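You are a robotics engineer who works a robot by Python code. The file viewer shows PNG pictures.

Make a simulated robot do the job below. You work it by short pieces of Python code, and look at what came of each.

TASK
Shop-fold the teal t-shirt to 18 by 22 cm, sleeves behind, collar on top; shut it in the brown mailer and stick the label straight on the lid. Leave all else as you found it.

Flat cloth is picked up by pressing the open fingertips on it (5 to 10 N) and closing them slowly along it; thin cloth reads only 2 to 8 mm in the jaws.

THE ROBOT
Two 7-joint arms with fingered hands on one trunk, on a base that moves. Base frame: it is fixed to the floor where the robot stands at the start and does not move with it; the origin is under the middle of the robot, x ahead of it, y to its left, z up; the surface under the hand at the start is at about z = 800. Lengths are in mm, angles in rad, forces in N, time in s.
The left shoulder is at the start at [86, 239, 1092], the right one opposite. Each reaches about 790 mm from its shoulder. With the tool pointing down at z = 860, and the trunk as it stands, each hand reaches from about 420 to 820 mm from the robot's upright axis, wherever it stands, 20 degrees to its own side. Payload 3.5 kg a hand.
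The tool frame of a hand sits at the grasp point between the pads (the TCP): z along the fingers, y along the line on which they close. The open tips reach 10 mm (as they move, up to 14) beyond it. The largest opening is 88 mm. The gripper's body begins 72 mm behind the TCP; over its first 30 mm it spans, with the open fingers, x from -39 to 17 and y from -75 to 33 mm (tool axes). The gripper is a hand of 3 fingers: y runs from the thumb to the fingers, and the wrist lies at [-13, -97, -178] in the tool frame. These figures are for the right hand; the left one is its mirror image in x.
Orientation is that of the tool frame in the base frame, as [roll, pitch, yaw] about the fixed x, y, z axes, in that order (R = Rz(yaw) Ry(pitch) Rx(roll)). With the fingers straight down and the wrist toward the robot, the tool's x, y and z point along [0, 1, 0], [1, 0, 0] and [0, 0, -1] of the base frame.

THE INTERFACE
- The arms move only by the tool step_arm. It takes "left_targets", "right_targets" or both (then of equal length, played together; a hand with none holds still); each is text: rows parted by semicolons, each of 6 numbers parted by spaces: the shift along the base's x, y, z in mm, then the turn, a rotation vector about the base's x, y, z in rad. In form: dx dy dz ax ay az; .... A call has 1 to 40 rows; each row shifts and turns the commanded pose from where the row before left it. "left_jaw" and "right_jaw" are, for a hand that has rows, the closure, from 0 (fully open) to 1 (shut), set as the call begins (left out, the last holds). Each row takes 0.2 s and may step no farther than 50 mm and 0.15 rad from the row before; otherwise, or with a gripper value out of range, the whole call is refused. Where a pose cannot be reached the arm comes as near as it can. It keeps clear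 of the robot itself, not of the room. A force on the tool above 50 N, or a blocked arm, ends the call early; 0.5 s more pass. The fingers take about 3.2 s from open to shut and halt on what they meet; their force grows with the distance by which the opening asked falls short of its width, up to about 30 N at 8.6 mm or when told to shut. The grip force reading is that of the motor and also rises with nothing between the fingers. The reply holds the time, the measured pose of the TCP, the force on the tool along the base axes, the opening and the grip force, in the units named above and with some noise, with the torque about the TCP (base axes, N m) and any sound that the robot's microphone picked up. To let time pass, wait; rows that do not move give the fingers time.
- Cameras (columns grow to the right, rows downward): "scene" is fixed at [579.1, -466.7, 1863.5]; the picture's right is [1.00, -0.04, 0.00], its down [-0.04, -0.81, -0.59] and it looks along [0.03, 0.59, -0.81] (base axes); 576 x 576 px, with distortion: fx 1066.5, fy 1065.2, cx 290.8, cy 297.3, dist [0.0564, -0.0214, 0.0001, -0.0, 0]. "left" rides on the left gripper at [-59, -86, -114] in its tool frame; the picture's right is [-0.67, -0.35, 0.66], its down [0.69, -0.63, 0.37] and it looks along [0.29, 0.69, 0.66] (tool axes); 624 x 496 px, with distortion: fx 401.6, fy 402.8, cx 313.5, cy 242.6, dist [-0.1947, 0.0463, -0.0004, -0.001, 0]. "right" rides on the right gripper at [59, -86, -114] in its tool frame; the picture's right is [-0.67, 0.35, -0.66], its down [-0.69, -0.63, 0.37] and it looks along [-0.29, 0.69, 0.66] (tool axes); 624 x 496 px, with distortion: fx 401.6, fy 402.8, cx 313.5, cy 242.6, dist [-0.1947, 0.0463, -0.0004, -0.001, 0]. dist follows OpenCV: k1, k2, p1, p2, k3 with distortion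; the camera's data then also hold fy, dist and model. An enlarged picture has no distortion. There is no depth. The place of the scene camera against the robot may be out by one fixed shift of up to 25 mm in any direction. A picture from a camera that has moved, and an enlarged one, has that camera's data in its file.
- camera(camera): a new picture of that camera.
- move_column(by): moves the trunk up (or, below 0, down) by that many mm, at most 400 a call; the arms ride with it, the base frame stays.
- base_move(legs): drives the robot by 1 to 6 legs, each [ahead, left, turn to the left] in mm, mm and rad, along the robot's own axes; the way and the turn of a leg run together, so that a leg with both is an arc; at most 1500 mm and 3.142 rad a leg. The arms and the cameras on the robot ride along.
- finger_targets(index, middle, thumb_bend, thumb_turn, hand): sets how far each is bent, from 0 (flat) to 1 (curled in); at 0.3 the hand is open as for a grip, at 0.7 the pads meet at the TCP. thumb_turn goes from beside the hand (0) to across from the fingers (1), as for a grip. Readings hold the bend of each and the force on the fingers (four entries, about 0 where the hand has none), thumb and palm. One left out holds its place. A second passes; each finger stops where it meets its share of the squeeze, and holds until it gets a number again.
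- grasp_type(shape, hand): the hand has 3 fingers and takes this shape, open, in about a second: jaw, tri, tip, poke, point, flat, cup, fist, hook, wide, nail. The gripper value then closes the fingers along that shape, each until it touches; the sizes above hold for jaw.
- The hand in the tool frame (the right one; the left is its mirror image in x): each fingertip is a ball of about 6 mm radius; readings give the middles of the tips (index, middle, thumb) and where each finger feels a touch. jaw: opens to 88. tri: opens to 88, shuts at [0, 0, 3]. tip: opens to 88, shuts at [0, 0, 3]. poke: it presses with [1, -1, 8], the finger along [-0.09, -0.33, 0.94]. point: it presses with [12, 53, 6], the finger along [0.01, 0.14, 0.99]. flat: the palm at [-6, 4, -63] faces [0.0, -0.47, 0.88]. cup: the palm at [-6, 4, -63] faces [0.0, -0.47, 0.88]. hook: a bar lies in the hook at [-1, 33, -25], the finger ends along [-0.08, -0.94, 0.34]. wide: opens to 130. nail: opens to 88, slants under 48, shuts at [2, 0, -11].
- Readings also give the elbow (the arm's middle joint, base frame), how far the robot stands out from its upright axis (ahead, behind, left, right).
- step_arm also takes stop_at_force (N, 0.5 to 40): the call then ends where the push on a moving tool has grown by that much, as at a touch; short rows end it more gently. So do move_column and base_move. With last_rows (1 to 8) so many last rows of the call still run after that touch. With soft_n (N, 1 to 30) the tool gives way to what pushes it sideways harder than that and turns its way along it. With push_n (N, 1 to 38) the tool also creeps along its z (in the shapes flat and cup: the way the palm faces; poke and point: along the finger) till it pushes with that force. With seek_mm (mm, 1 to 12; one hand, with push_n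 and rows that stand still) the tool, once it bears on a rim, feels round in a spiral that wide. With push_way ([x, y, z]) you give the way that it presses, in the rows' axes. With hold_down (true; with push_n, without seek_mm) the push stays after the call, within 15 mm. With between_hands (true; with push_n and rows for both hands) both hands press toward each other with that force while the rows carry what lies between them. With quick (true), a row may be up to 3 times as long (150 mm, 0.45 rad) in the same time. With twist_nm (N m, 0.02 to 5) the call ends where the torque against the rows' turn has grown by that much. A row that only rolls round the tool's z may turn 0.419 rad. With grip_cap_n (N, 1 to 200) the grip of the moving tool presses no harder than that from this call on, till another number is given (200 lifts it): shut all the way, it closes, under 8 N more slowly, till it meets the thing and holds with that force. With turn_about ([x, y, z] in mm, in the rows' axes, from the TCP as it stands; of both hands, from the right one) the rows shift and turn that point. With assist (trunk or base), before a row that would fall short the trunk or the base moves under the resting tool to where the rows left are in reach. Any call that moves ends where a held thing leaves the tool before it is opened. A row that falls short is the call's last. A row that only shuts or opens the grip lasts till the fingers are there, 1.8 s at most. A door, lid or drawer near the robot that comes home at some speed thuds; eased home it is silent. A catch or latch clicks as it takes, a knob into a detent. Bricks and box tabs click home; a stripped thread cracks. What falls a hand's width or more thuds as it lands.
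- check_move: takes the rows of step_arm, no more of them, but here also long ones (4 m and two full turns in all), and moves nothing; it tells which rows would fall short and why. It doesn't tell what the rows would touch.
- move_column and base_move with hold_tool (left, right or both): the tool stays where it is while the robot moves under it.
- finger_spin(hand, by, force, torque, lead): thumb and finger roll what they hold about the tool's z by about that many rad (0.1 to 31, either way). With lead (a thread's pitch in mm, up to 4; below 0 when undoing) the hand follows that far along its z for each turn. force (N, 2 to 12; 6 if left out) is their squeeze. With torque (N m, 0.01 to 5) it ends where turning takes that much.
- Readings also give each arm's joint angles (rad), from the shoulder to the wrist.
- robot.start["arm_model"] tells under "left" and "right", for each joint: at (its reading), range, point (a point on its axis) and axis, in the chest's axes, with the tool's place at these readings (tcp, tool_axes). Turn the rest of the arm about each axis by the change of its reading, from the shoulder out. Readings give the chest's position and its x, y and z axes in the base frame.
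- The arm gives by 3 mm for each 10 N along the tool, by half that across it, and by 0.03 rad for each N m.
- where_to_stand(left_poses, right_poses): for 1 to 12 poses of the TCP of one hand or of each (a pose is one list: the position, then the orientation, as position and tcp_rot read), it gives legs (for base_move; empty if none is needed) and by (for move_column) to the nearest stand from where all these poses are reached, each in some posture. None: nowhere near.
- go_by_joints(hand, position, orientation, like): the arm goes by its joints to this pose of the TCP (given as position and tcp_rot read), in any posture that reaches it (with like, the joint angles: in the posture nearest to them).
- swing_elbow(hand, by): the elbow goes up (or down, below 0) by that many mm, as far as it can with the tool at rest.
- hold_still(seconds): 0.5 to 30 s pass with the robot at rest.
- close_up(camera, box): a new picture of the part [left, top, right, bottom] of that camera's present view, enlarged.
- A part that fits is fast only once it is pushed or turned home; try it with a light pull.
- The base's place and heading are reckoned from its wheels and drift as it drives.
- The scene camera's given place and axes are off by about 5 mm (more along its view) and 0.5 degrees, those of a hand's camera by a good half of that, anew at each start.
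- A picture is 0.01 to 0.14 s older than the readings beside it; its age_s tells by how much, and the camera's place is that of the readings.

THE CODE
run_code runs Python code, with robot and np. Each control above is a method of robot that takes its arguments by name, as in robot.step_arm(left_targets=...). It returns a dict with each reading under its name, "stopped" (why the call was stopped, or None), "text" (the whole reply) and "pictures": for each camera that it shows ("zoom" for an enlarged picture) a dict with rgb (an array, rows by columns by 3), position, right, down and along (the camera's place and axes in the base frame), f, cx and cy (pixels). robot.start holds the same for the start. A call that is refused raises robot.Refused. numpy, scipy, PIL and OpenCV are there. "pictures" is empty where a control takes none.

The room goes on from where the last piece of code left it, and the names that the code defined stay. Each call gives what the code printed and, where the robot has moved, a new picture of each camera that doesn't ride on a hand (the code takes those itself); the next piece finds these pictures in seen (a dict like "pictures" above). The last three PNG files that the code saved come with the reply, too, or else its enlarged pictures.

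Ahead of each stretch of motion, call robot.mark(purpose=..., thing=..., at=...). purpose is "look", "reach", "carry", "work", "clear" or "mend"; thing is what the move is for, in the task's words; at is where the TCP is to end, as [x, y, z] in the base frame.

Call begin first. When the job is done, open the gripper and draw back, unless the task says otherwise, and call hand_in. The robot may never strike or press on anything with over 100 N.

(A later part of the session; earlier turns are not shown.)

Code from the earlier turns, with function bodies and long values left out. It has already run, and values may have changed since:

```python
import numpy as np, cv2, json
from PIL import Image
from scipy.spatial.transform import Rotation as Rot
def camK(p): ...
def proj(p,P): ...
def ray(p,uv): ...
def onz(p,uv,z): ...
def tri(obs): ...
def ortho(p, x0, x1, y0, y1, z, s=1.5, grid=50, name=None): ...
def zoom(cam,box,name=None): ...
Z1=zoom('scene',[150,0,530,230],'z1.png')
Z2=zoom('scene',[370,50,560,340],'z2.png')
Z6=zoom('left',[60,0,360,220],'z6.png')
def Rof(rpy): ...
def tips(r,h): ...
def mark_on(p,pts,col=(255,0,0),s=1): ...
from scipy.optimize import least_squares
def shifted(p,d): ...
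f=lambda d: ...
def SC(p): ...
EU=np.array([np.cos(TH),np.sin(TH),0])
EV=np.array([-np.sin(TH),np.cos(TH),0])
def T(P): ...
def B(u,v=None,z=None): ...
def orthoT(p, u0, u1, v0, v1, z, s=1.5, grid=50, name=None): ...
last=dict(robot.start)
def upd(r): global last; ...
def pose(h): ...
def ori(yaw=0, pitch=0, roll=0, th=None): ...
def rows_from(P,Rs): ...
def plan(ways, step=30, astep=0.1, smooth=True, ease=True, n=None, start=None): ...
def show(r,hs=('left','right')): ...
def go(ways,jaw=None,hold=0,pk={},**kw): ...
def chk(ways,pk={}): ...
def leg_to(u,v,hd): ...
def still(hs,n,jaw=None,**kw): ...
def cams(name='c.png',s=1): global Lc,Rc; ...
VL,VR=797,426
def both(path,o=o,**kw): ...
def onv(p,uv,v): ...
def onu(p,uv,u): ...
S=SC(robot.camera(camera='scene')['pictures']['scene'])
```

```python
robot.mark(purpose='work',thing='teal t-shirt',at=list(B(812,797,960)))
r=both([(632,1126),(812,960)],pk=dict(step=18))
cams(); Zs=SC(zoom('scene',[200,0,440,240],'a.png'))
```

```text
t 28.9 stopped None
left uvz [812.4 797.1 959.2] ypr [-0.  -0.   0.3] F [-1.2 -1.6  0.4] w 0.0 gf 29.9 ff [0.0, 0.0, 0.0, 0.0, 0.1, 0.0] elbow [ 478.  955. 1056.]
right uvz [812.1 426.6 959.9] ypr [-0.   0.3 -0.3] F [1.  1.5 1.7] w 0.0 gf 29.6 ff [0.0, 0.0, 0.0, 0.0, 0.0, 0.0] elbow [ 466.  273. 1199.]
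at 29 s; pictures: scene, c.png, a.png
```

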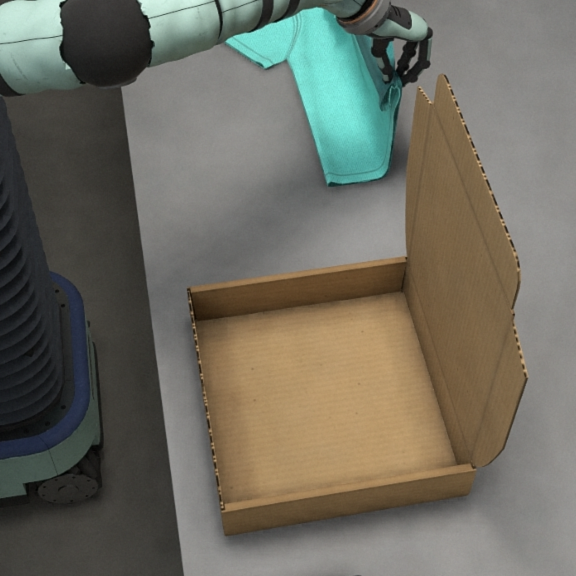

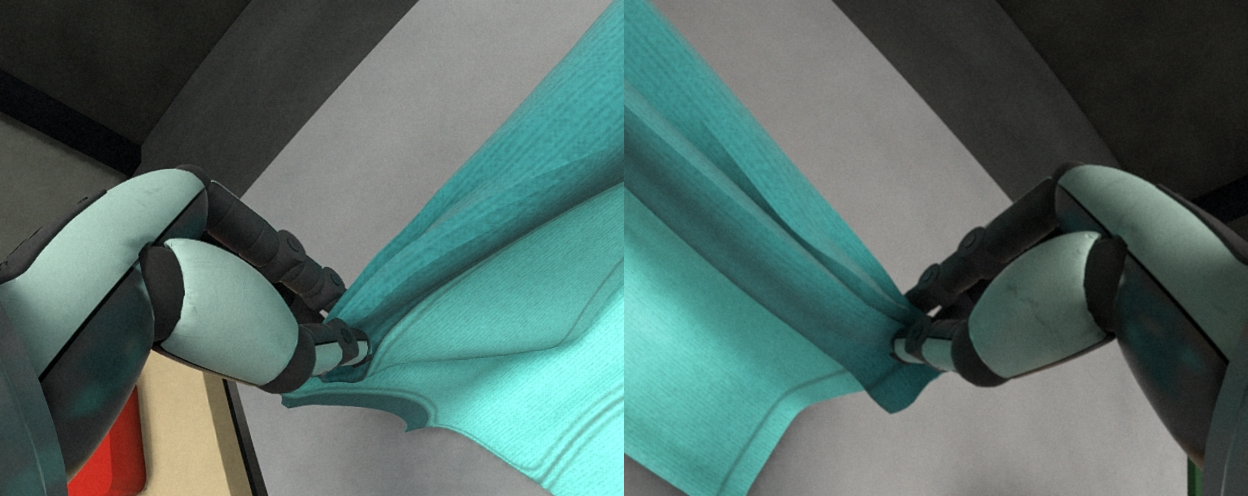

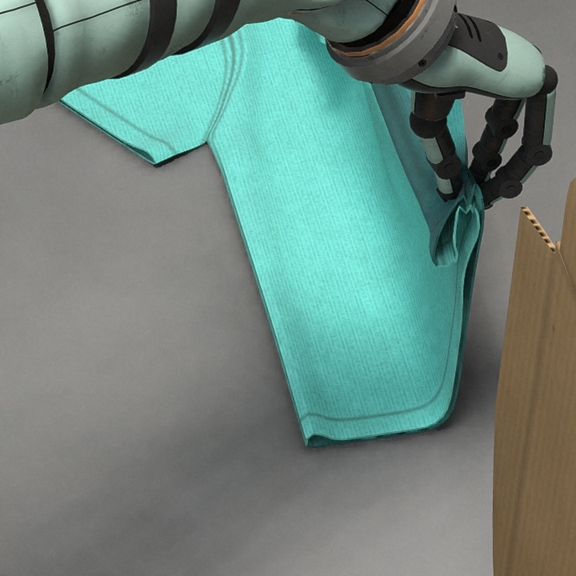

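```python
print(T(onz(Zs,[(306,444),(208,143),(157,165),(60,101),(440,428)],804)).round(1))
print(onv(Zs,[(440,428),(456,405),(468,300),(445,264),(470,205)],400).round(1))
a=orthoT(Lc,560,900,550,900,804,2,grid=20); b=orthoT(Zs,560,900,370,800,804,2,grid=20)
Image.fromarray(np.hstack([a,b])).save('a.png')
```

```text
[[721.1 399.2 804. ]
 [711.  650.9 804. ]
 [677.2 637.  804. ]
 [627.7 704.9 804. ]
 [796.6 397.6 804. ]]
[[797.4 400.  801.3]
 [805.2 400.  818.4]
 [805.5 400.  898.8]
 [791.  400.  927.1]
 [801.1 400.  966.1]]
at 29 s; pictures: a.png
```

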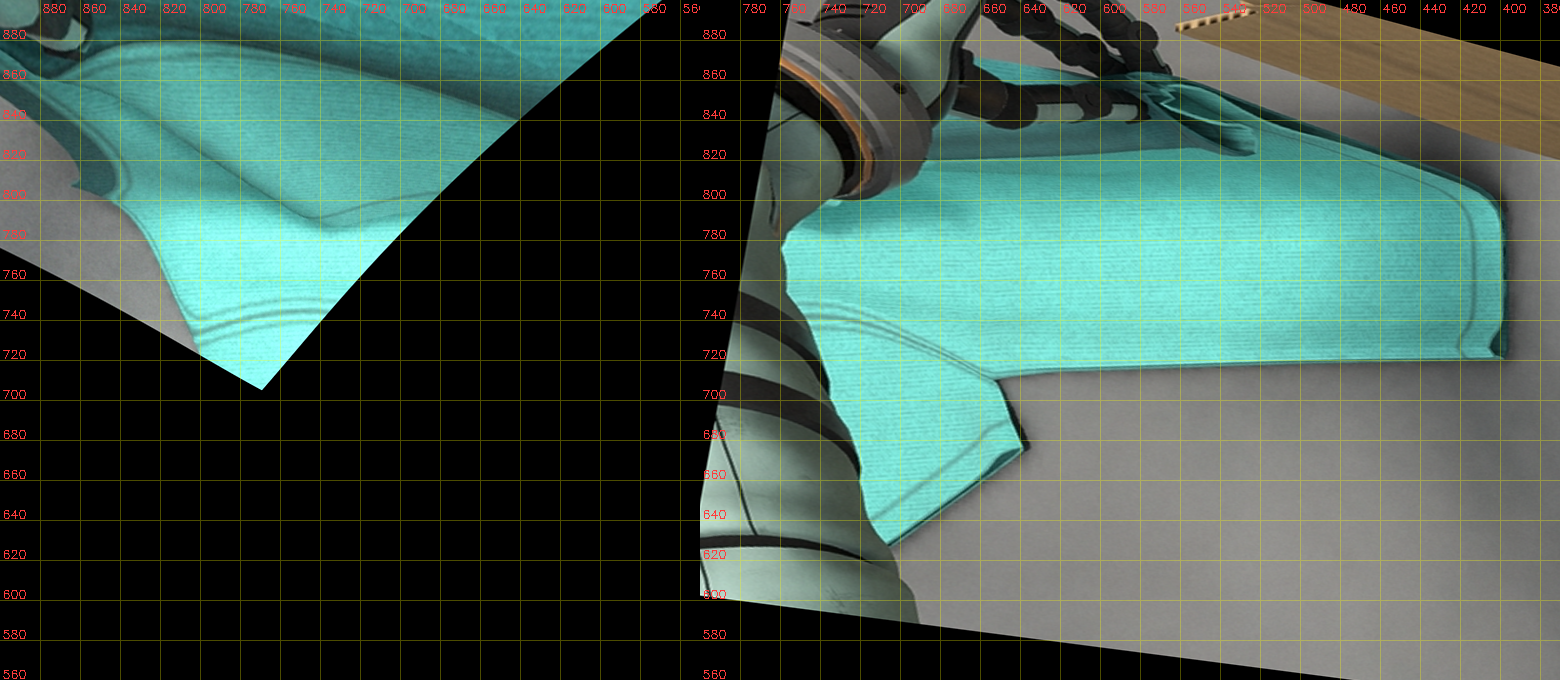

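```python
robot.mark(purpose='work',thing='teal t-shirt',at=list(B(628,797,823)))
r=go({'left':[(B(785,797,946),ori(0,3)),(B(655,796,836),ori(1,22)),(B(628,795,823),ori(2,27))],
      'right':[(B(788,426,946),ori(0,3)),(B(667,425,836),ori(1,22)),(B(641,425,823),ori(2,27))]},pk=dict(step=14))
cams(); Zs=SC(zoom('scene',[190,0,430,240],'a.png'))
```

```text
t 32.1 stopped None
left uvz [694.8 797.2 866.6] ypr [ 1.  16.1 -0.2] F [ 1.2 -2.2  0.2] w 0.0 gf 30.0 ff [0.1, 0.0, 0.1, 0.1, 0.0, 0.1] elbow [ 388. 1041.  969.]
right uvz [712.7 425.7 875.3] ypr [ 0.4 14.6  0.1] F [1.  2.4 0.9] w 0.0 gf 30.0 ff [0.1, 0.0, 0.1, 0.0, 0.0, 0.0] elbow [ 441.  224. 1202.]
at 33 s; pictures: scene, c.png, a.png
```

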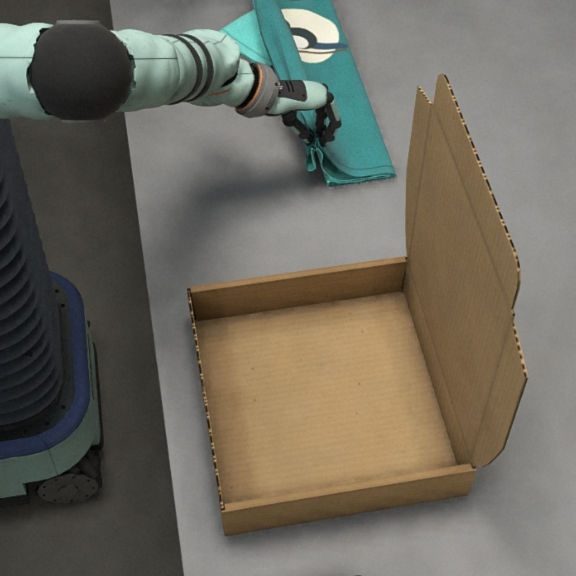

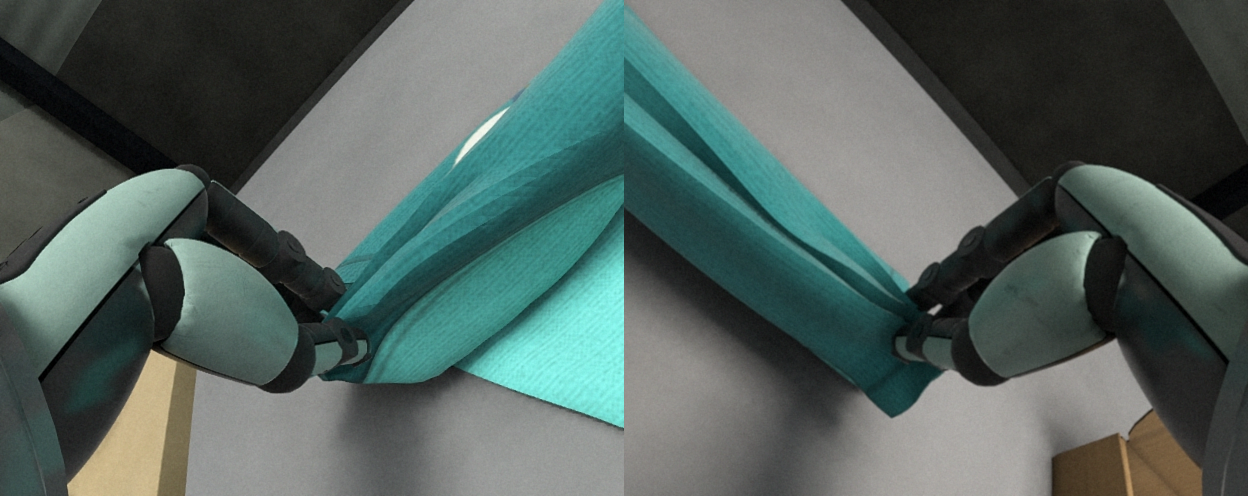

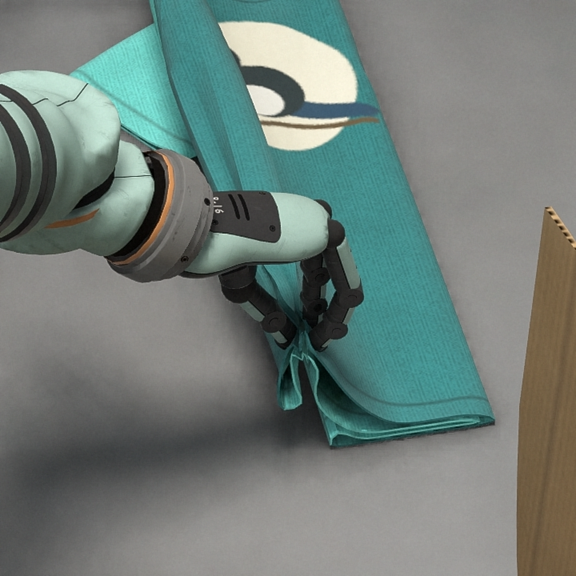

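```python
print(r['text'])
print(T(onz(Zs,[(494,422),(383,122),(340,0),(330,446)],806)).round(1))
for p in (0,10,18,27):
    print(p); chk({'left':[(B(655,796,836),ori(1,p)),(B(628,795,823),ori(2,p))],'right':[(B(667,425,836),ori(1,p)),(B(641,425,823),ori(2,p))]},pk=dict(step=14))
```

```text
clock: 32.1
left_position: [581.7, 883.1, 866.6]
left_tcp_rot: [2.861, 0.003, 1.722]
left_contact_force: [1.5, -2.0, 0.2]
left_ft_torque: [-0.1, -0.02, -0.03]
left_grip_width: 0.0
left_grip_force: 30.0
left_shape: jaw
left_bend: [0.69, 0.71, 0.67, 1.0]
left_finger forces: [0.1, 0.0, 0.1, 0.1, 0.0, 0.1]
left_fingertips: [[-4.4, 2.9, 4.7], [10.1, 2.3, 4.5], [0.0, -11.1, 2.7]]
left_joint angles: [0.902, 0.946, -0.712, 2.009, 0.826, -1.562, 1.573]
left_elbow: [245.0, 1084.0, 969.0]
right_position: [649.2, 517.3, 875.3]
right_tcp_rot: [2.887, -0.002, 1.712]
right_contact_force: [0.7, 2.5, 0.9]
right_ft_torque: [-0.08, 0.1, -0.09]
right_grip_width: 0.0
right_grip_force: 30.0
right_shape: jaw
right_bend: [0.68, 0.71, 0.67, 1.0]
right_finger forces: [0.1, 0.0, 0.1, 0.0, 0.0, 0.0]
right_fingertips: [[5.8, 4.2, 3.8], [-10.4, 2.7, 4.2], [0.5, -12.2, 3.1]]
right_joint angles: [2.005, 1.025, -2.11, 1.906, -2.862, 0.967, -1.449]
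right_elbow: [407.0, 281.0, 1202.0]
right hand out of reach, approached as far as the arm can: row 12 (row 12: joint 5 at its end (1 is at the shoulder); short by 11.0 mm and 0.017 rad)
left joints allow a turn about the tool's z of: [5.061, -1.92]
right joints allow a turn about the tool's z of: [5.76, -3.316]
trunk travel left (down, up): [-177.0, 278.0]
robot x, y, heading: [21.9, 618.5, 0.117]
stands out: [640.0, 240.0, 510.0, 450.0]
chest position: [57.3, 621.1, 1096.7]
chest axes: [[0.9715, 0.1165, -0.2063], [-0.1192, 0.9929, -0.0006], [0.2047, 0.0251, 0.9785]]
[[813.5 397.3 806. ]
 [804.9 650.9 806. ]
 [802.2 769.4 806. ]
 [720.3 395.9 806. ]]
0
every row is in reach
left fingertips at the last pose, as now bent (base frame): [[520.0, 867.0, 819.0], [516.0, 882.0, 819.0], [505.0, 870.0, 820.0]]
right fingertips at the last pose, as now bent (base frame): [[582.0, 513.0, 819.0], [583.0, 497.0, 819.0], [567.0, 505.0, 820.0]]
10
right hand would fall short: row 2, 3, 4, 5, 6, 7, 8 (row 2: joint 5 at its end (1 is at the shoulder); short by 7.0 mm and 0.0 rad; another posture of the arm reaches the last pose; with assist the robot looks for a place from which the rows are in reach)
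left fingertips at the last pose, as now bent (base frame): [[520.0, 867.0, 820.0], [517.0, 882.0, 820.0], [506.0, 870.0, 818.0]]
right fingertips at the last pose, as now bent (base frame): [[582.0, 513.0, 820.0], [584.0, 497.0, 819.0], [568.0, 505.0, 818.0]]
18
right hand would fall short: row 1, 2, 3, 4, 5, 6, 7, 8 (row 1: joint 5 at its end (1 is at the shoulder); short by 4.0 mm and 0.0 rad; another posture of the arm reaches the last pose; with assist the robot looks for a place from which the rows are in reach)
left fingertips at the last pose, as now bent (base frame): [[521.0, 867.0, 821.0], [517.0, 882.0, 820.0], [506.0, 870.0, 817.0]]
right fingertips at the last pose, as now bent (base frame): [[583.0, 513.0, 820.0], [584.0, 497.0, 820.0], [568.0, 505.0, 816.0]]
27
right hand would fall short: row 1, 2, 3, 4, 5, 6, 7, 8 (row 1: joint 5 at its end (1 is at the shoulder); short by 4.0 mm and 0.017 rad; another posture of the arm reaches the last pose; with assist the robot looks for a place from which the rows are in reach)
left fingertips at the last pose, as now bent (base frame): [[521.0, 867.0, 821.0], [518.0, 882.0, 821.0], [507.0, 870.0, 816.0]]
right fingertips at the last pose, as now bent (base frame): [[583.0, 513.0, 821.0], [585.0, 498.0, 821.0], [569.0, 505.0, 815.0]]
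at 33 s; pictures: scene
```

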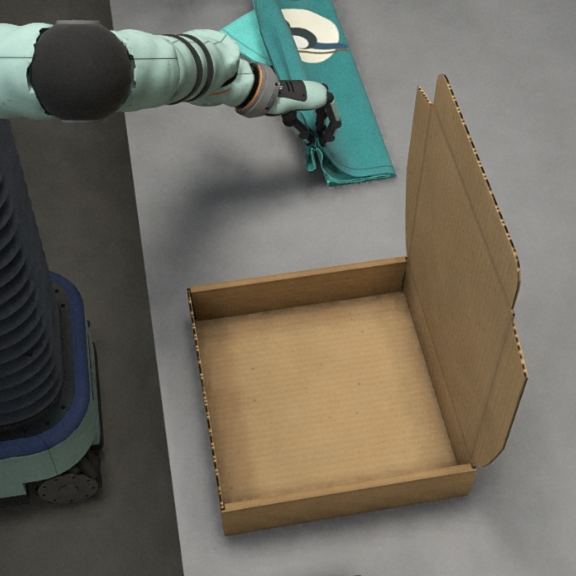

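```python
robot.mark(purpose='work',thing='teal t-shirt',at=list(B(662,425,858)))
r=upd(robot.swing_elbow(hand='right',by=-170)); show(r); print(r['right_joint angles'])
w={'left':[(B(650,796,858),ori(1.5,20))],'right':[(B(663,425,858),ori(1.5,20))]}
c=chk(w,pk=dict(step=10))
if 'every row' in c['text']:
    r=go(w,pk=dict(step=10))
    cams(); Zs=SC(zoom('scene',[190,0,430,240],'a.png'))
```

```text
t 33.0 stopped None
left uvz [694.7 796.6 867.3] ypr [ 1.  16.  -0.2] F [ 2.  -1.4 -0.5] w 0.0 gf 29.7 ff [0.0, 0.0, 0.0, 0.1, 0.0, 0.0] elbow [ 388. 1041.  970.]
right uvz [712.7 424.8 875.3] ypr [ 0.3 14.5  0.1] F [0.6 2.3 0.8] w 0.0 gf 30.9 ff [0.0, 0.0, 0.0, 0.0, 0.0, 0.0] elbow [ 440.  220. 1197.]
[1.977, 1.037, -2.073, 1.906, -2.859, 0.984, -1.487]
right hand would fall short: row 2, 3, 4, 5, 6, 8 (row 2: joint 5 at its end (1 is at the shoulder); short by 6.0 mm and 0.017 rad; another posture of the arm reaches the last pose; with assist the robot looks for a place from which the rows are in reach)
left fingertips at the last pose, as now bent (base frame): [[543.0, 872.0, 855.0], [539.0, 886.0, 855.0], [528.0, 874.0, 851.0]]
right fingertips at the last pose, as now bent (base frame): [[604.0, 517.0, 855.0], [606.0, 501.0, 855.0], [590.0, 508.0, 851.0]]
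at 33 s; pictures: scene
```

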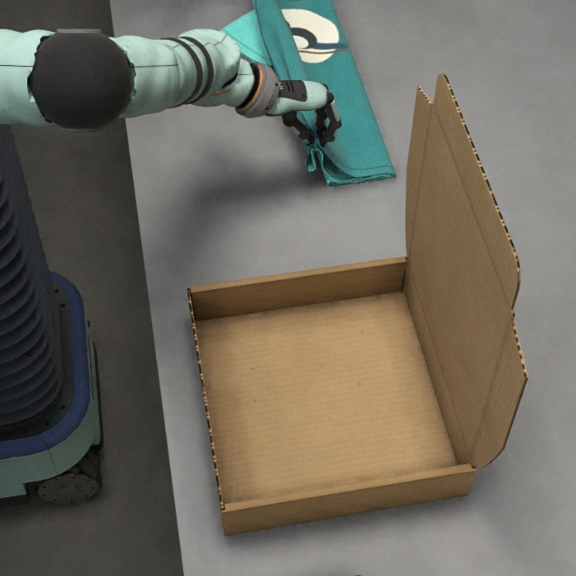

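```python
AM=robot.start['arm_model']
def fk(h,q,r=None,full=False):
    r=r or last; m=AM[h]; Rm=np.eye(3); t=np.zeros(3); pts=[]
    for i in range(7):
        p=np.array(m['point'][i]); a=np.array(m['axis'][i]); a=a/np.linalg.norm(a)
        pts.append(Rm@p+t)
        Ri=Rot.from_rotvec(a*(q[i]-m['at'][i])).as_matrix()
        t=t+Rm@(p-Ri@p); Rm=Rm@Ri
    C=np.array(r['chest axes']).T; c=np.array(r['chest position'])
    P=c+C@(Rm@np.array(m['tcp'])+t); Rt=Rot.from_matrix(C@Rm@np.array(m['tool_axes']).T)
    return (P,Rt,[c+C@x for x in pts]) if full else (P,Rt)
def ik(h,P,Rt,q0,r=None,wq=0.02):
    rg=np.array(AM[h]['range']); q0=np.clip(np.array(q0,float),rg[:,0]+1e-3,rg[:,1]-1e-3)
    def f(q):
        p,R_=fk(h,q,r); return np.r_[(p-P)/10,(R_*Rt.inv()).as_rotvec()*30,wq*(q-q0)]
    s=least_squares(f,q0,bounds=(rg[:,0],rg[:,1])); e=f(s.x)
    return s.x,np.linalg.norm(e[:3])*10,np.linalg.norm(e[3:6])/30
for h in ('left','right'):
    P,Rt=fk(h,last[h+'_joint angles']); print(h,P.round(1),last[h+'_position'],(Rt*pose(h)[1].inv()).magnitude())
for y,p,ro in [(1.5,4,0),(1.5,7,0),(10,15,0),(-10,15,0),(1.5,15,8),(1.5,15,-8)]:
    print(y,p,ro); pl=plan({'right':[(B(663,425,858),ori(y,p,ro)),(B(645,425,820),ori(y,p,ro))]},step=10)
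    print(robot.check_move(right_targets=rows_from(*pl['right']))['text'].split('\n')[0])
```

```text
left [578.9 881.7 870. ] [581.7, 882.5, 867.3] 0.002710387835503081
right [646.8 514.5 877.6] [649.4, 516.5, 875.3] 0.0016057519757428503
1.5 4 0
every row is in reach
1.5 7 0
right hand would fall short: row 10, 11 (row 10: joint 5 at its end (1 is at the shoulder); short by 4.0 mm and 0.0 rad; another posture of the arm reaches the last pose; with assist the robot looks for a place from which the rows are in reach)
10 15 0
right hand would fall short: row 2, 3, 4, 5, 6, 7, 8, 9, 11 (row 2: joint 5 at its end (1 is at the shoulder); short by 6.0 mm and 0.017 rad; another posture of the arm reaches the last pose; with assist the robot looks for a place from which the rows are in reach)
-10 15 0
right hand would fall short: row 2, 3, 4, 5, 6, 7, 8, 9, 10, 11 (row 2: joint 5 at its end (1 is at the shoulder); short by 9.0 mm and 0.017 rad; another posture of the arm reaches the last pose; with assist the robot looks for a place from which the rows are in reach)
1.5 15 8
right hand would fall short: row 2, 3, 4, 5, 6, 7, 8, 9, 11 (row 2: joint 5 at its end (1 is at the shoulder); short by 6.0 mm and 0.017 rad; another posture of the arm reaches the last pose; with assist the robot looks for a place from which the rows are in reach)
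1.5 15 -8
right hand would fall short: row 2, 3, 4, 5, 6, 7, 8, 9, 10, 11 (row 2: joint 5 at its end (1 is at the shoulder); short by 9.0 mm and 0.017 rad; another posture of the arm reaches the last pose; with assist the robot looks for a place from which the rows are in reach)
at 33 s; pictures: scene
```

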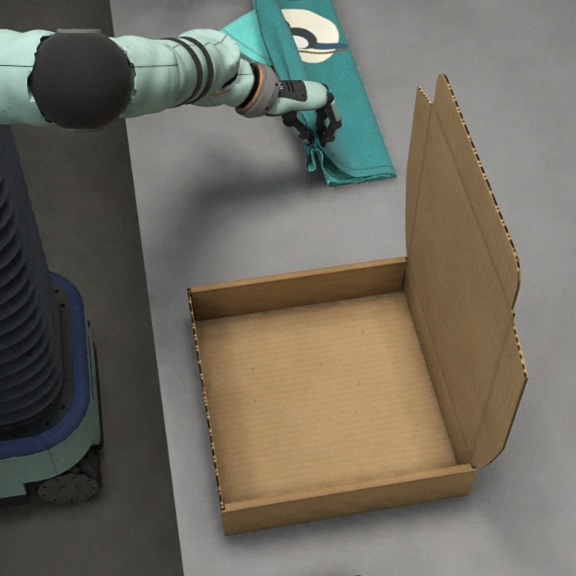

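```python
r=go({'left':[(B(650,796,856),ori(1.5,20))],'right':[(B(663,425,856),ori(1.5,6))]},pk=dict(step=10))
cams(); Zs=SC(zoom('scene',[190,0,430,240],'a.png'))
```

```text
t 35.0 stopped None
left uvz [650.2 796.  856.4] ypr [ 1.2 20.   0.2] F [ 3.5 -2.1 -0.5] w 0.0 gf 30.4 ff [0.0, 0.1, 0.0, 0.0, 0.0, 0.1] elbow [ 359. 1054.  951.]
right uvz [663.  424.9 855.9] ypr [1.6 6.1 0.2] F [1.7 1.4 2.1] w 0.0 gf 29.8 ff [0.0, 0.1, 0.0, 0.1, 0.0, 0.0] elbow [ 433.  211. 1202.]
at 36 s; pictures: scene, c.png, a.png
```

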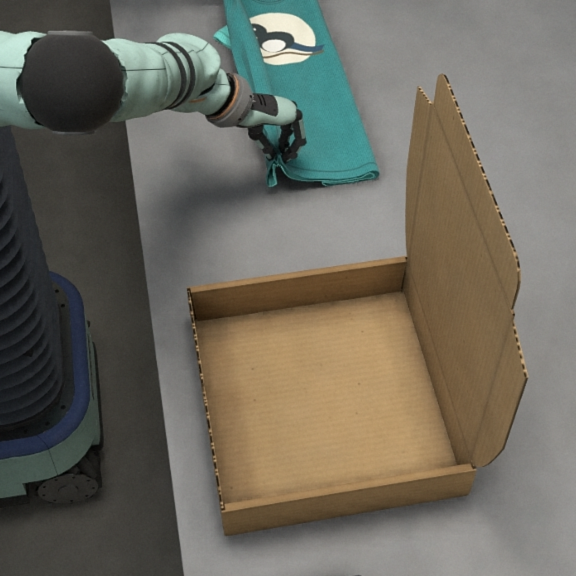

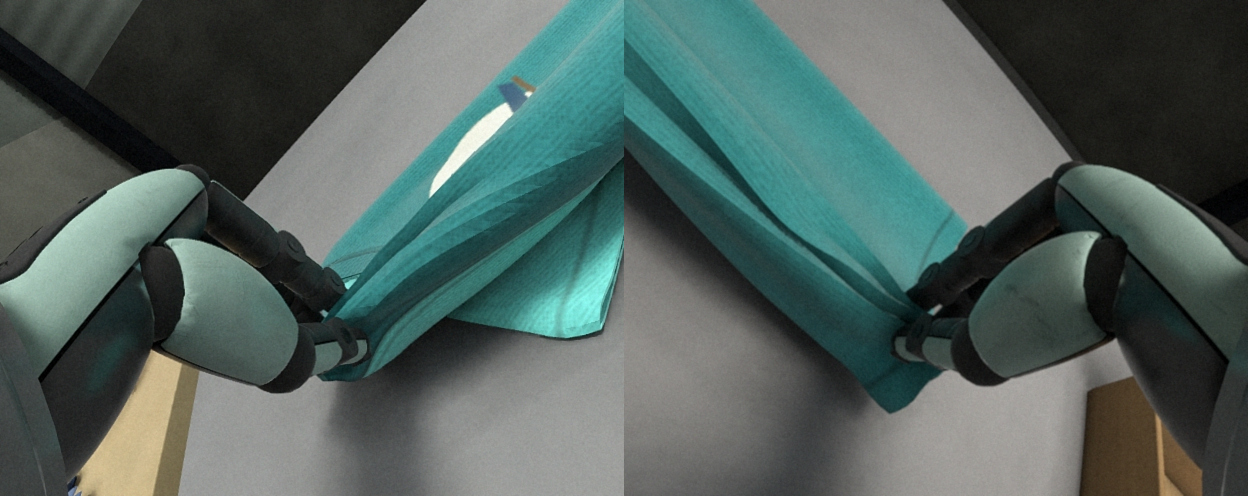

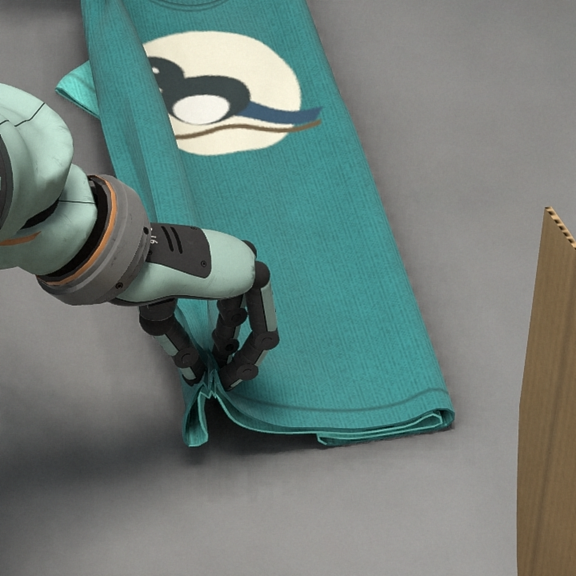

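```python
print('fold',T(onz(Zs,[(454,422),(353,125),(305,0)],808)).round(1))
print('tail,circle right, circle bottom/top',T(onz(Zs,[(320,122),(302,95),(222,155),(205,31)],812)).round(1))
print('B corner, sleeve tip',T(onz(Zs,[(320,444),(56,90)],804)).round(1))
print('orig tail, circle L,R',T(onz(SC(Z1),[(368,72),(239,57),(355,57)],805)).round(1))
print(T(onz(Lc,[(604,332),(570,337),(452,321)],805)).round(1))
Zs2=SC(zoom('scene',[255,120,395,220],'a.png')); zoom('left',[400,150,624,380],'b.png')
```

```text
fold [[791.1 399.4 808. ]
 [785.7 649.3 808. ]
 [779.7 770.9 808. ]]
tail,circle right, circle bottom/top [[765.4 651.  812. ]
 [759.4 677.2 812. ]
 [701.6 632.5 812. ]
 [711.  747.4 812. ]]
B corner, sleeve tip [[715.6 400.1 804. ]
 [612.1 718.2 804. ]]
orig tail, circle L,R [[869.2 649.  805. ]
 [749.9 692.9 805. ]
 [861.8 672.6 805. ]]
[[609.7 725.6 805. ]
 [616.5 735.  805. ]
 [659.1 768.8 805. ]]
at 36 s; pictures: a.png, b.png
```

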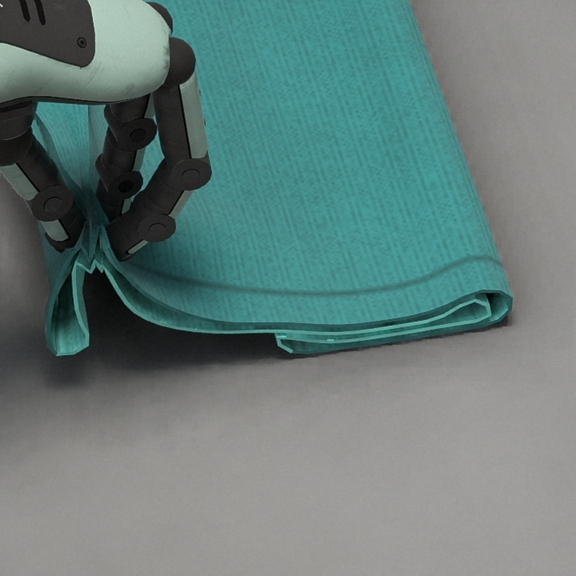

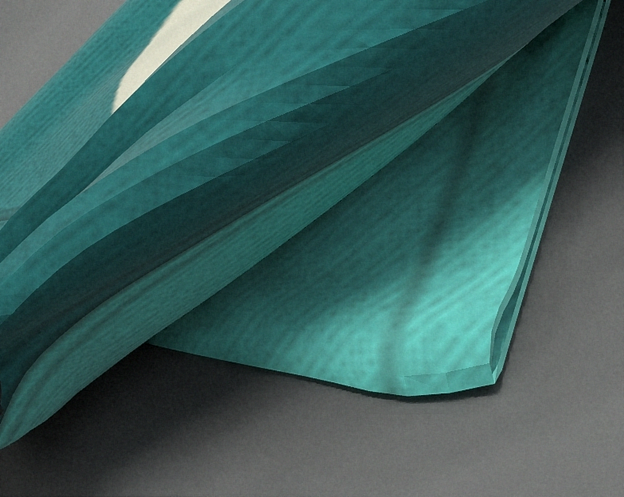

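```python
w={'left':[(B(647,796,843),ori(1.5,21)),(B(635,796,831),ori(1.5,23)),(B(623,796,823),ori(1.5,25))],
   'right':[(B(660,425,842),ori(1.5,5)),(B(646,425,829),ori(1.5,4)),(B(633,425,820),ori(1.5,3))]}
c=chk(w,pk=dict(step=7))
if 'every row' in c['text']:
    r=go(w,pk=dict(step=7))
    cams(); Zs=SC(zoom('scene',[190,0,430,240],'a.png')); Zs2=SC(zoom('scene',[235,120,375,220],'b.png'))
```

```text
every row is in reach
left fingertips at the last pose, as now bent (base frame): [[516.0, 868.0, 820.0], [513.0, 883.0, 820.0], [502.0, 871.0, 815.0]]
right fingertips at the last pose, as now bent (base frame): [[574.0, 512.0, 816.0], [575.0, 497.0, 816.0], [558.0, 504.0, 816.0]]
t 38.5 stopped None
left uvz [622.7 795.4 823. ] ypr [ 1.7 25.3 -0.3] F [ 2.7 -1.5  0.8] w 0.0 gf 30.2 ff [0.0, 0.1, 0.0, 0.0, 0.1, 0.0] elbow [ 325. 1059.  924.]
right uvz [633.  425.  820.5] ypr [1.4 3.  0.1] F [2.9 1.  1.6] w 0.0 gf 30.2 ff [0.0, 0.1, 0.0, 0.0, 0.0, 0.0] elbow [ 438.  210. 1184.]
at 39 s; pictures: scene, c.png, a.png, b.png
```

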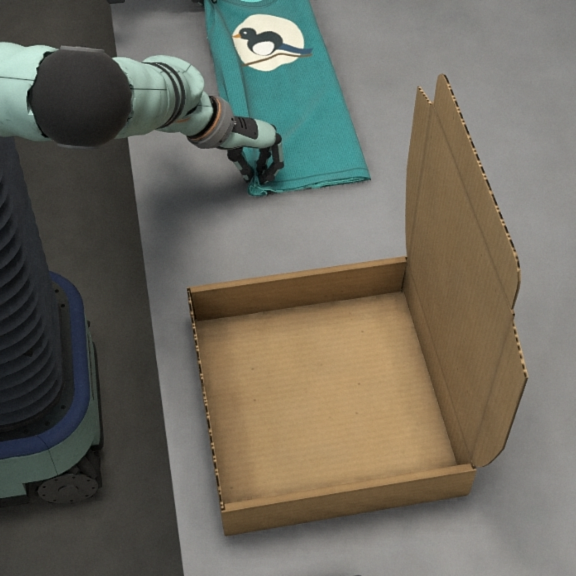

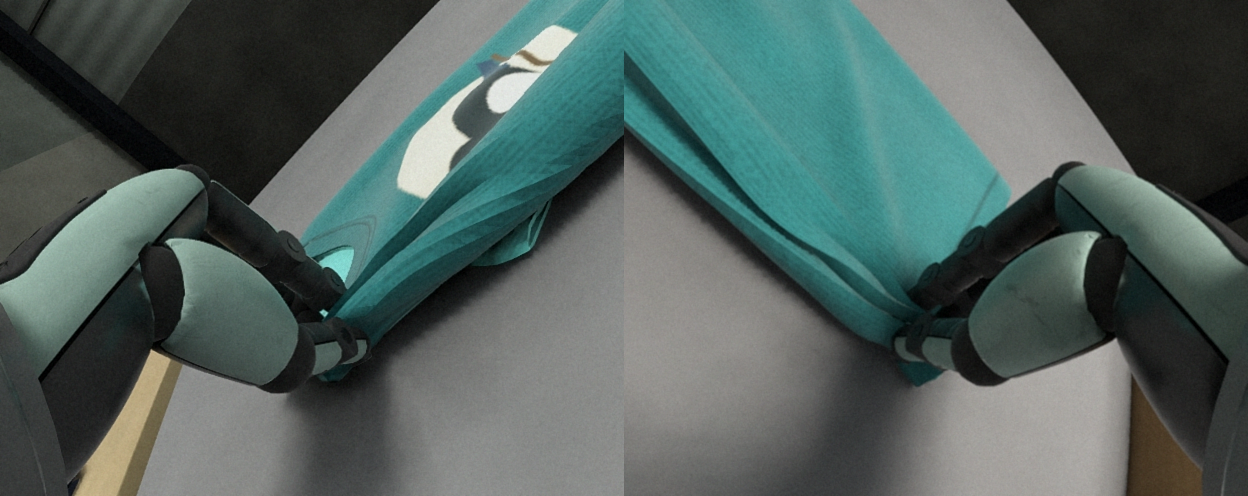

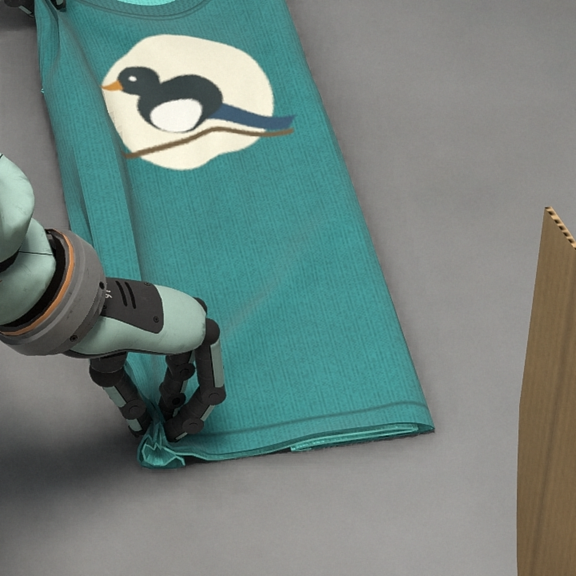

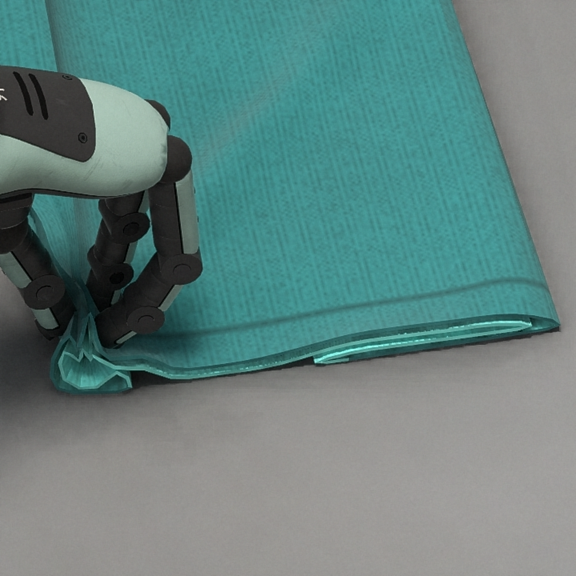

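```python
print('fold',T(onz(Zs,[(434,430),(333,128),(286,0)],806)).round(1))
print('tail,circle right',T(onz(Zs,[(294,128),(274,105)],810)).round(1))
print('B corner, A loop',T(onz(Zs,[(291,450),(139,458),(184,465)],804)).round(1))
print(T(onz(Lc,[(528,252),(490,265),(549,203)],805)).round(1))
zoom('left',[300,120,624,400],'b.png')
```

```text
fold [[779.4 397.3 806. ]
 [773.7 651.  806. ]
 [768.3 775.6 806. ]]
tail,circle right [[749.3 650.7 810. ]
 [741.2 673.5 810. ]]
B corner, A loop [[699.  398.6 804. ]
 [615.6 407.7 804. ]
 [639.2 398.2 804. ]]
[[600.2 726.5 805. ]
 [607.8 738.  805. ]
 [611.3 710.4 805. ]]
at 39 s; pictures: b.png
```

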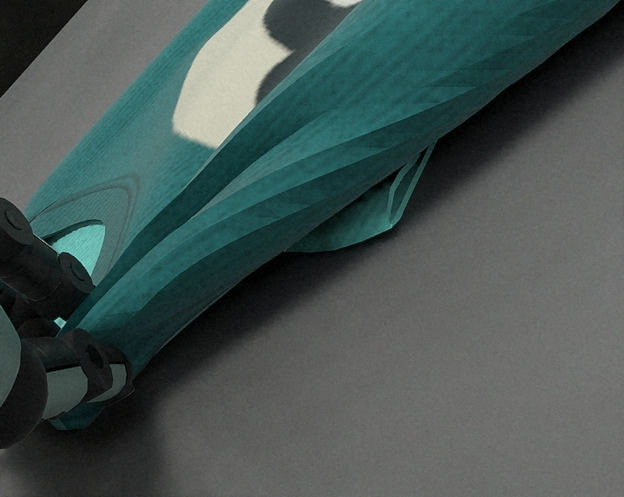

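```python
robot.mark(purpose='clear',thing='teal t-shirt',at=list(B(610,425,824)))
r=go({'left':[(B(603,796,829),ori(1.5,25))],'right':[(B(612,425,822),ori(1.5,0))]},jaw={'left':0.58,'right':0.58},pk=dict(n=9,ease=False))
cams(); Zs=SC(zoom('scene',[180,0,420,240],'a.png')); Zs2=SC(zoom('scene',[215,130,315,220],'b.png'))
```

```text
t 40.6 stopped None
left uvz [603.3 796.9 829.4] ypr [ 1.5 24.8  0.3] F [ 2.1 -0.4 -1.8] w 37.8 gf 0.1 ff [0.0, 0.1, 0.0, 0.1, 0.0, 0.0] elbow [ 319. 1065.  926.]
right uvz [611.5 425.2 822.3] ypr [1.5 0.2 0.1] F [ 2.4  1.  -0.4] w 37.2 gf 0.0 ff [0.0, 0.0, 0.0, 0.0, 0.0, 0.1] elbow [ 434.  207. 1191.]
at 41 s; pictures: scene, c.png, a.png, b.png
```

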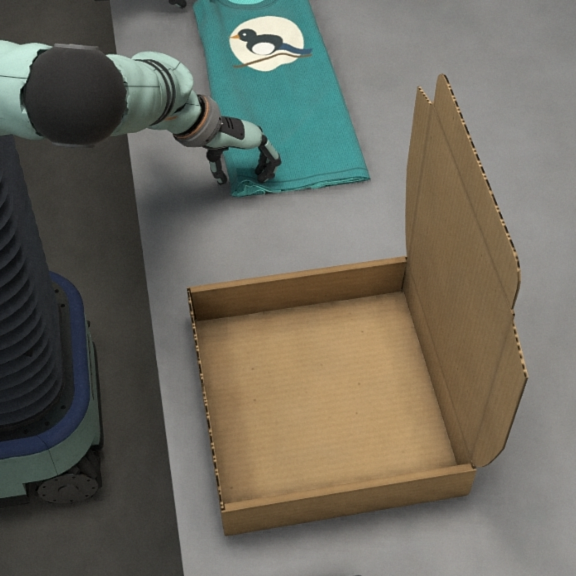

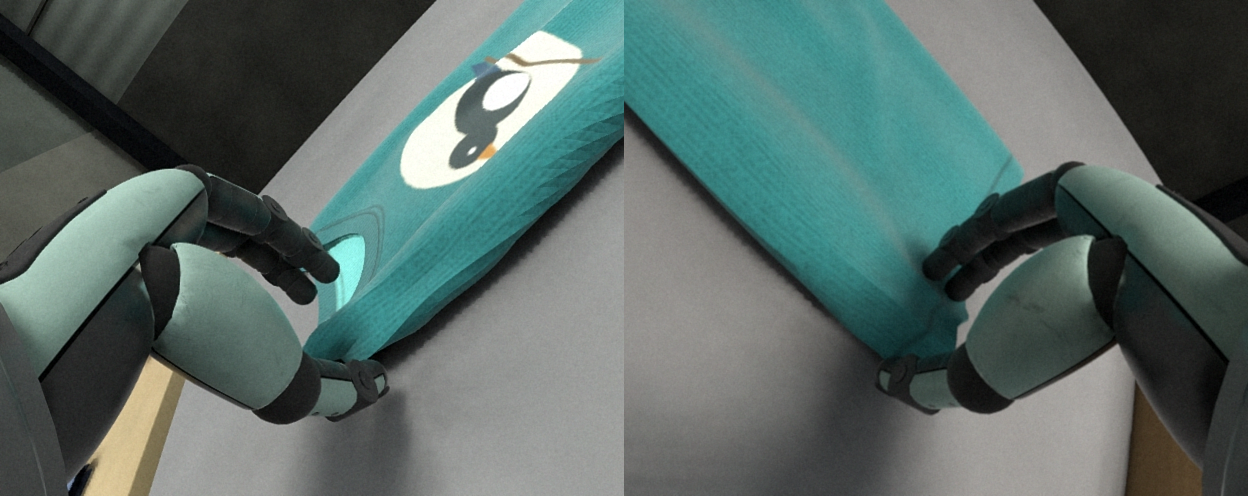

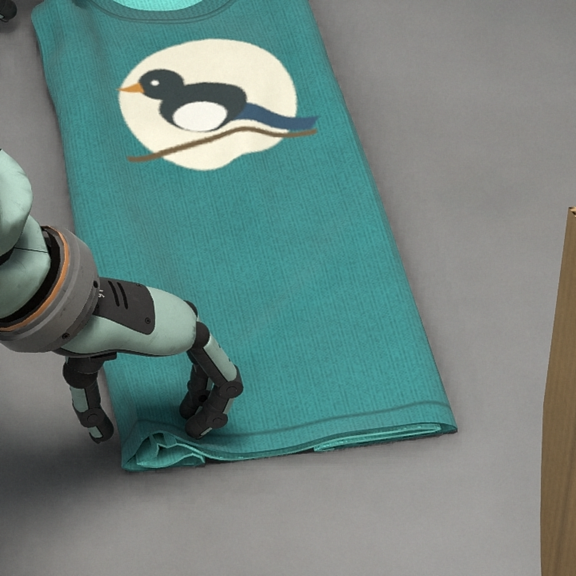

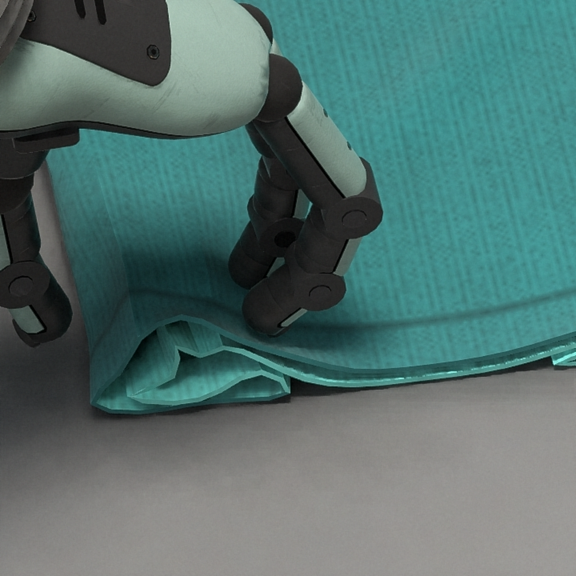

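```python
print('A edge',T(onz(Zs,[(121,468),(72,220),(55,120),(35,28)],805)).round(1))
print('lid corners',T(tri([(SC(Z2),(267,104)),(Z6,(107,67))])[0]),T(tri([(SC(Z2),(238,73)),(Z6,(108,203))])[0]),T(tri([(SC(Z2),(264,108)),(Z6,(121,84))])[0]))
def margin(h,q):
    rg=np.array(AM[h]['range']); return np.minimum(q-rg[:,0],rg[:,1]-q)
def follow(h,q,poses,r=None):
    worst=(0,0); mm=np.full(7,9.); qs=[]
    for P,Rt in poses:
        q,e,ea=ik(h,P,Rt,q,r); worst=(max(worst[0],e),max(worst[1],ea)); mm=np.minimum(mm,margin(h,q)); qs.append(q)
    return np.round(worst,2),mm.round(2),np.array(qs)
def dense(h,ws,start=None,step=50,astep=0.25):
    P,Rs=plan({h:ws},step=step,astep=astep,ease=False,start=start and {h:start})[h]; return [(P[i],Rs[i]) for i in range(1,len(P))]
for h,sg in (('left',-1),('right',1)):
  for u in (615,752):
    oo=ori(90*sg+1.5)
    ws=[(B(u,618-sg*90,900),ori(60*sg)),(B(u,618,850),oo),(B(u,618,815),oo),(B(u,618,1100),oo),(B(u-40,700,1100),oo),(B(u-40,700,1010),oo),(B(u-40,530,830),oo)]
    w_,m_,qs=follow(h,np.array(last[h+'_joint angles']),dense(h,ws)); print(h,u,w_,m_,qs[-1].round(2))
    pl=plan({h:ws},step=45,astep=0.14,ease=False); print('   ',robot.check_move(**{h+'_targets':rows_from(*pl[h])})['text'].split('\n')[0])
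```

```text
A edge [[591.8 403.6 805. ]
 [591.6 602.7 805. ]
 [593.2 692.2 805. ]
 [592.  780.7 805. ]]
lid corners [ 779.82098391  208.89835581 1120.4       ] [ 780.1780007   259.30502738 1095.4       ] [ 779.79975194  211.72670324 1113.9       ]
left 615 [0. 0.] [1.24 0.87 1.59 0.18 0.32 1.12 1.47] [ 1.24  0.47 -0.97  1.6   1.69 -1.33  0.05]
    every row is in reach
left 752 [4.4  0.01] [0.92 0.67 1.33 0.16 0.11 0.9  1.57] [ 1.59  0.28 -1.24  0.71  2.27 -1.2  -0.64]
    left hand would fall short: row 19 (row 19: the arm is stretched; short by 19.0 mm and 0.0 rad; another posture of the arm reaches the last pose; with assist the robot looks for a place from which the rows are in reach)
right 615 [0. 0.] [0.17 0.75 0.   0.39 0.27 1.68 0.9 ] [ 2.23  0.68 -2.51  1.77 -2.46 -0.49 -1.96]
    every row is in reach
right 752 [66.18  0.35] [0.78 0.52 0.33 0.16 0.   1.02 0.  ] [ 1.91  0.56 -2.24  0.98 -2.86 -1.01 -1.35]
    right hand would fall short: row 5, 6, 7, 8, 9, 10, 11, 12, 13, 14, 15, 16, 17, 18, 19, 20, 21, 22, 23, 24, 25, 26, 27, 28 (row 5: joint 7 at its end (1 is at the shoulder); short by 9.0 mm and 0.052 rad; another posture of the arm reaches the last pose; with assist the robot looks for a place from which the rows are in reach)
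at 41 s; pictures: scene
```

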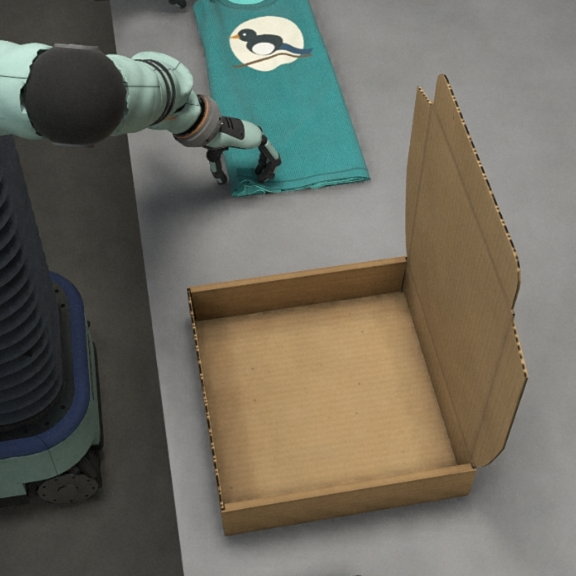

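```python
rng=np.random.default_rng(0)
def sols(h,P,Rt,n=30,r=None):
    rg=np.array(AM[h]['range']); out=[]
    for k in range(n):
        q0=rg[:,0]+(rg[:,1]-rg[:,0])*(0.15+0.7*rng.random(7))
        q,e,ea=ik(h,P,Rt,q0,r,wq=0.003)
        if e<1 and ea<0.01: out.append((margin(h,q).min().round(2),q.round(2),T(fk(h,q,r,True)[2][3]).round(0)))
    return sorted(out,key=lambda x:-x[0])
print('now',last['right_joint angles'],last['left_joint angles'])
for s_ in sols('right',B(615,618,850),ori(91.5),40)[:16]: print(s_)
print()
for s_ in sols('right',B(611,425,880),ori(0),40)[:12]: print(s_)
print(T(np.array(fk('left',last['left_joint angles'],full=True)[2])).round(0))
```

```text
now [1.951, 1.077, -2.122, 2.124, -2.758, 1.028, -1.517] [0.592, 0.967, -0.764, 2.325, 0.414, -1.637, 1.772]
(np.float64(0.93), array([ 1.23,  0.53, -0.84,  1.5 ,  1.89, -1.48, -0.17]), array([460., 295., 978.]))
(np.float64(0.92), array([ 1.21,  0.51, -0.81,  1.5 ,  1.87, -1.52, -0.16]), array([458., 298., 972.]))
(np.float64(0.9), array([ 1.2 ,  0.5 , -0.78,  1.5 ,  1.86, -1.54, -0.15]), array([456., 301., 967.]))
(np.float64(0.84), array([ 1.42,  0.66, -1.16,  1.51,  2.02, -1.18, -0.28]), array([ 475.,  279., 1037.]))
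(np.float64(0.8), array([ 1.12,  0.4 , -0.62,  1.5 ,  1.8 , -1.72, -0.11]), array([445., 320., 939.]))
(np.float64(0.77), array([ 1.6 ,  0.71, -1.43,  1.51, -1.47,  0.95,  2.23]), array([ 483.,  281., 1086.]))
(np.float64(0.76), array([ 1.09,  0.35, -0.56,  1.49,  1.78, -1.79, -0.1 ]), array([441., 329., 930.]))
(np.float64(0.74), array([ 1.23,  0.53, -0.83,  1.5 , -2.12,  1.49,  2.11]), array([460., 296., 977.]))
(np.float64(0.72), array([ 1.22,  0.52, -0.81,  1.5 , -2.15,  1.51,  2.1 ]), array([458., 298., 973.]))
(np.float64(0.69), array([ 1.2 ,  0.5 , -0.79,  1.5 , -2.17,  1.53,  2.09]), array([457., 300., 969.]))
(np.float64(0.67), array([ 1.62,  0.71, -1.45,  1.51,  2.19, -0.93, -0.42]), array([ 484.,  282., 1090.]))
(np.float64(0.64), array([ 1.93,  0.67, -1.92,  1.51, -0.79,  0.63,  1.99]), array([ 487.,  315., 1167.]))
(np.float64(0.57), array([ 1.15,  0.44, -0.69,  1.5 , -2.3 ,  1.64,  2.03]), array([450., 311., 951.]))
(np.float64(0.55), array([ 1.99,  0.65, -2.01,  1.51, -0.61,  0.59,  1.89]), array([ 486.,  326., 1181.]))
(np.float64(0.53), array([ 0.99,  0.12, -0.28,  1.49,  1.68, -2.13, -0.05]), array([417., 382., 895.]))
(np.float64(0.52), array([ 2.01,  0.64, -2.05,  1.51, -0.55,  0.57,  1.85]), array([ 485.,  330., 1185.]))

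(np.float64(0.37), array([ 0.77,  0.64, -0.36,  2.14,  1.29, -2.26,  1.59]), array([368., 223., 898.]))
(np.float64(0.37), array([ 0.9 ,  0.88, -0.59,  2.15,  1.32, -2.02,  1.69]), array([382., 177., 960.]))
(np.float64(0.36), array([ 1.03,  1.02, -0.77,  2.15,  1.32, -1.85,  1.75]), array([ 389.,  159., 1006.]))
(np.float64(0.36), array([ 1.06,  1.04, -0.81,  2.16,  1.32, -1.82,  1.76]), array([ 391.,  156., 1015.]))
(np.float64(0.35), array([ 1.15,  1.1 , -0.93,  2.16,  1.32, -1.73,  1.79]), array([ 395.,  152., 1039.]))
(np.float64(0.35), array([ 1.38,  1.19, -1.22,  2.17,  1.29, -1.54,  1.85]), array([ 402.,  150., 1093.]))
(np.float64(0.35), array([ 1.22,  1.14, -1.03,  2.16,  1.31, -1.67,  1.81]), array([ 397.,  150., 1058.]))
(np.float64(0.35), array([ 2.14,  1.12, -2.16,  2.16,  1.13, -1.01,  2.08]), array([ 417.,  207., 1234.]))
(np.float64(0.35), array([ 1.35,  1.18, -1.18,  2.17,  1.3 , -1.57,  1.84]), array([ 401.,  150., 1086.]))
(np.float64(0.34), array([ 1.85,  1.21, -1.8 ,  2.17,  1.21, -1.23,  1.97]), array([ 412.,  173., 1181.]))
(np.float64(0.34), array([ 1.86,  1.21, -1.81,  2.17,  1.21, -1.22,  1.97]), array([ 412.,  174., 1183.]))
(np.float64(0.34), array([ 1.82,  1.22, -1.76,  2.17,  1.22, -1.25,  1.96]), array([ 411.,  171., 1175.]))
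[[ 178.  779. 1090.]
 [ 190.  845. 1091.]
 [ 222.  915. 1044.]
 [ 319. 1064.  927.]
 [ 373.  984.  924.]
 [ 438.  803.  953.]
 [ 486.  805.  927.]]
at 41 s; pictures: none, as the robot has not moved
```

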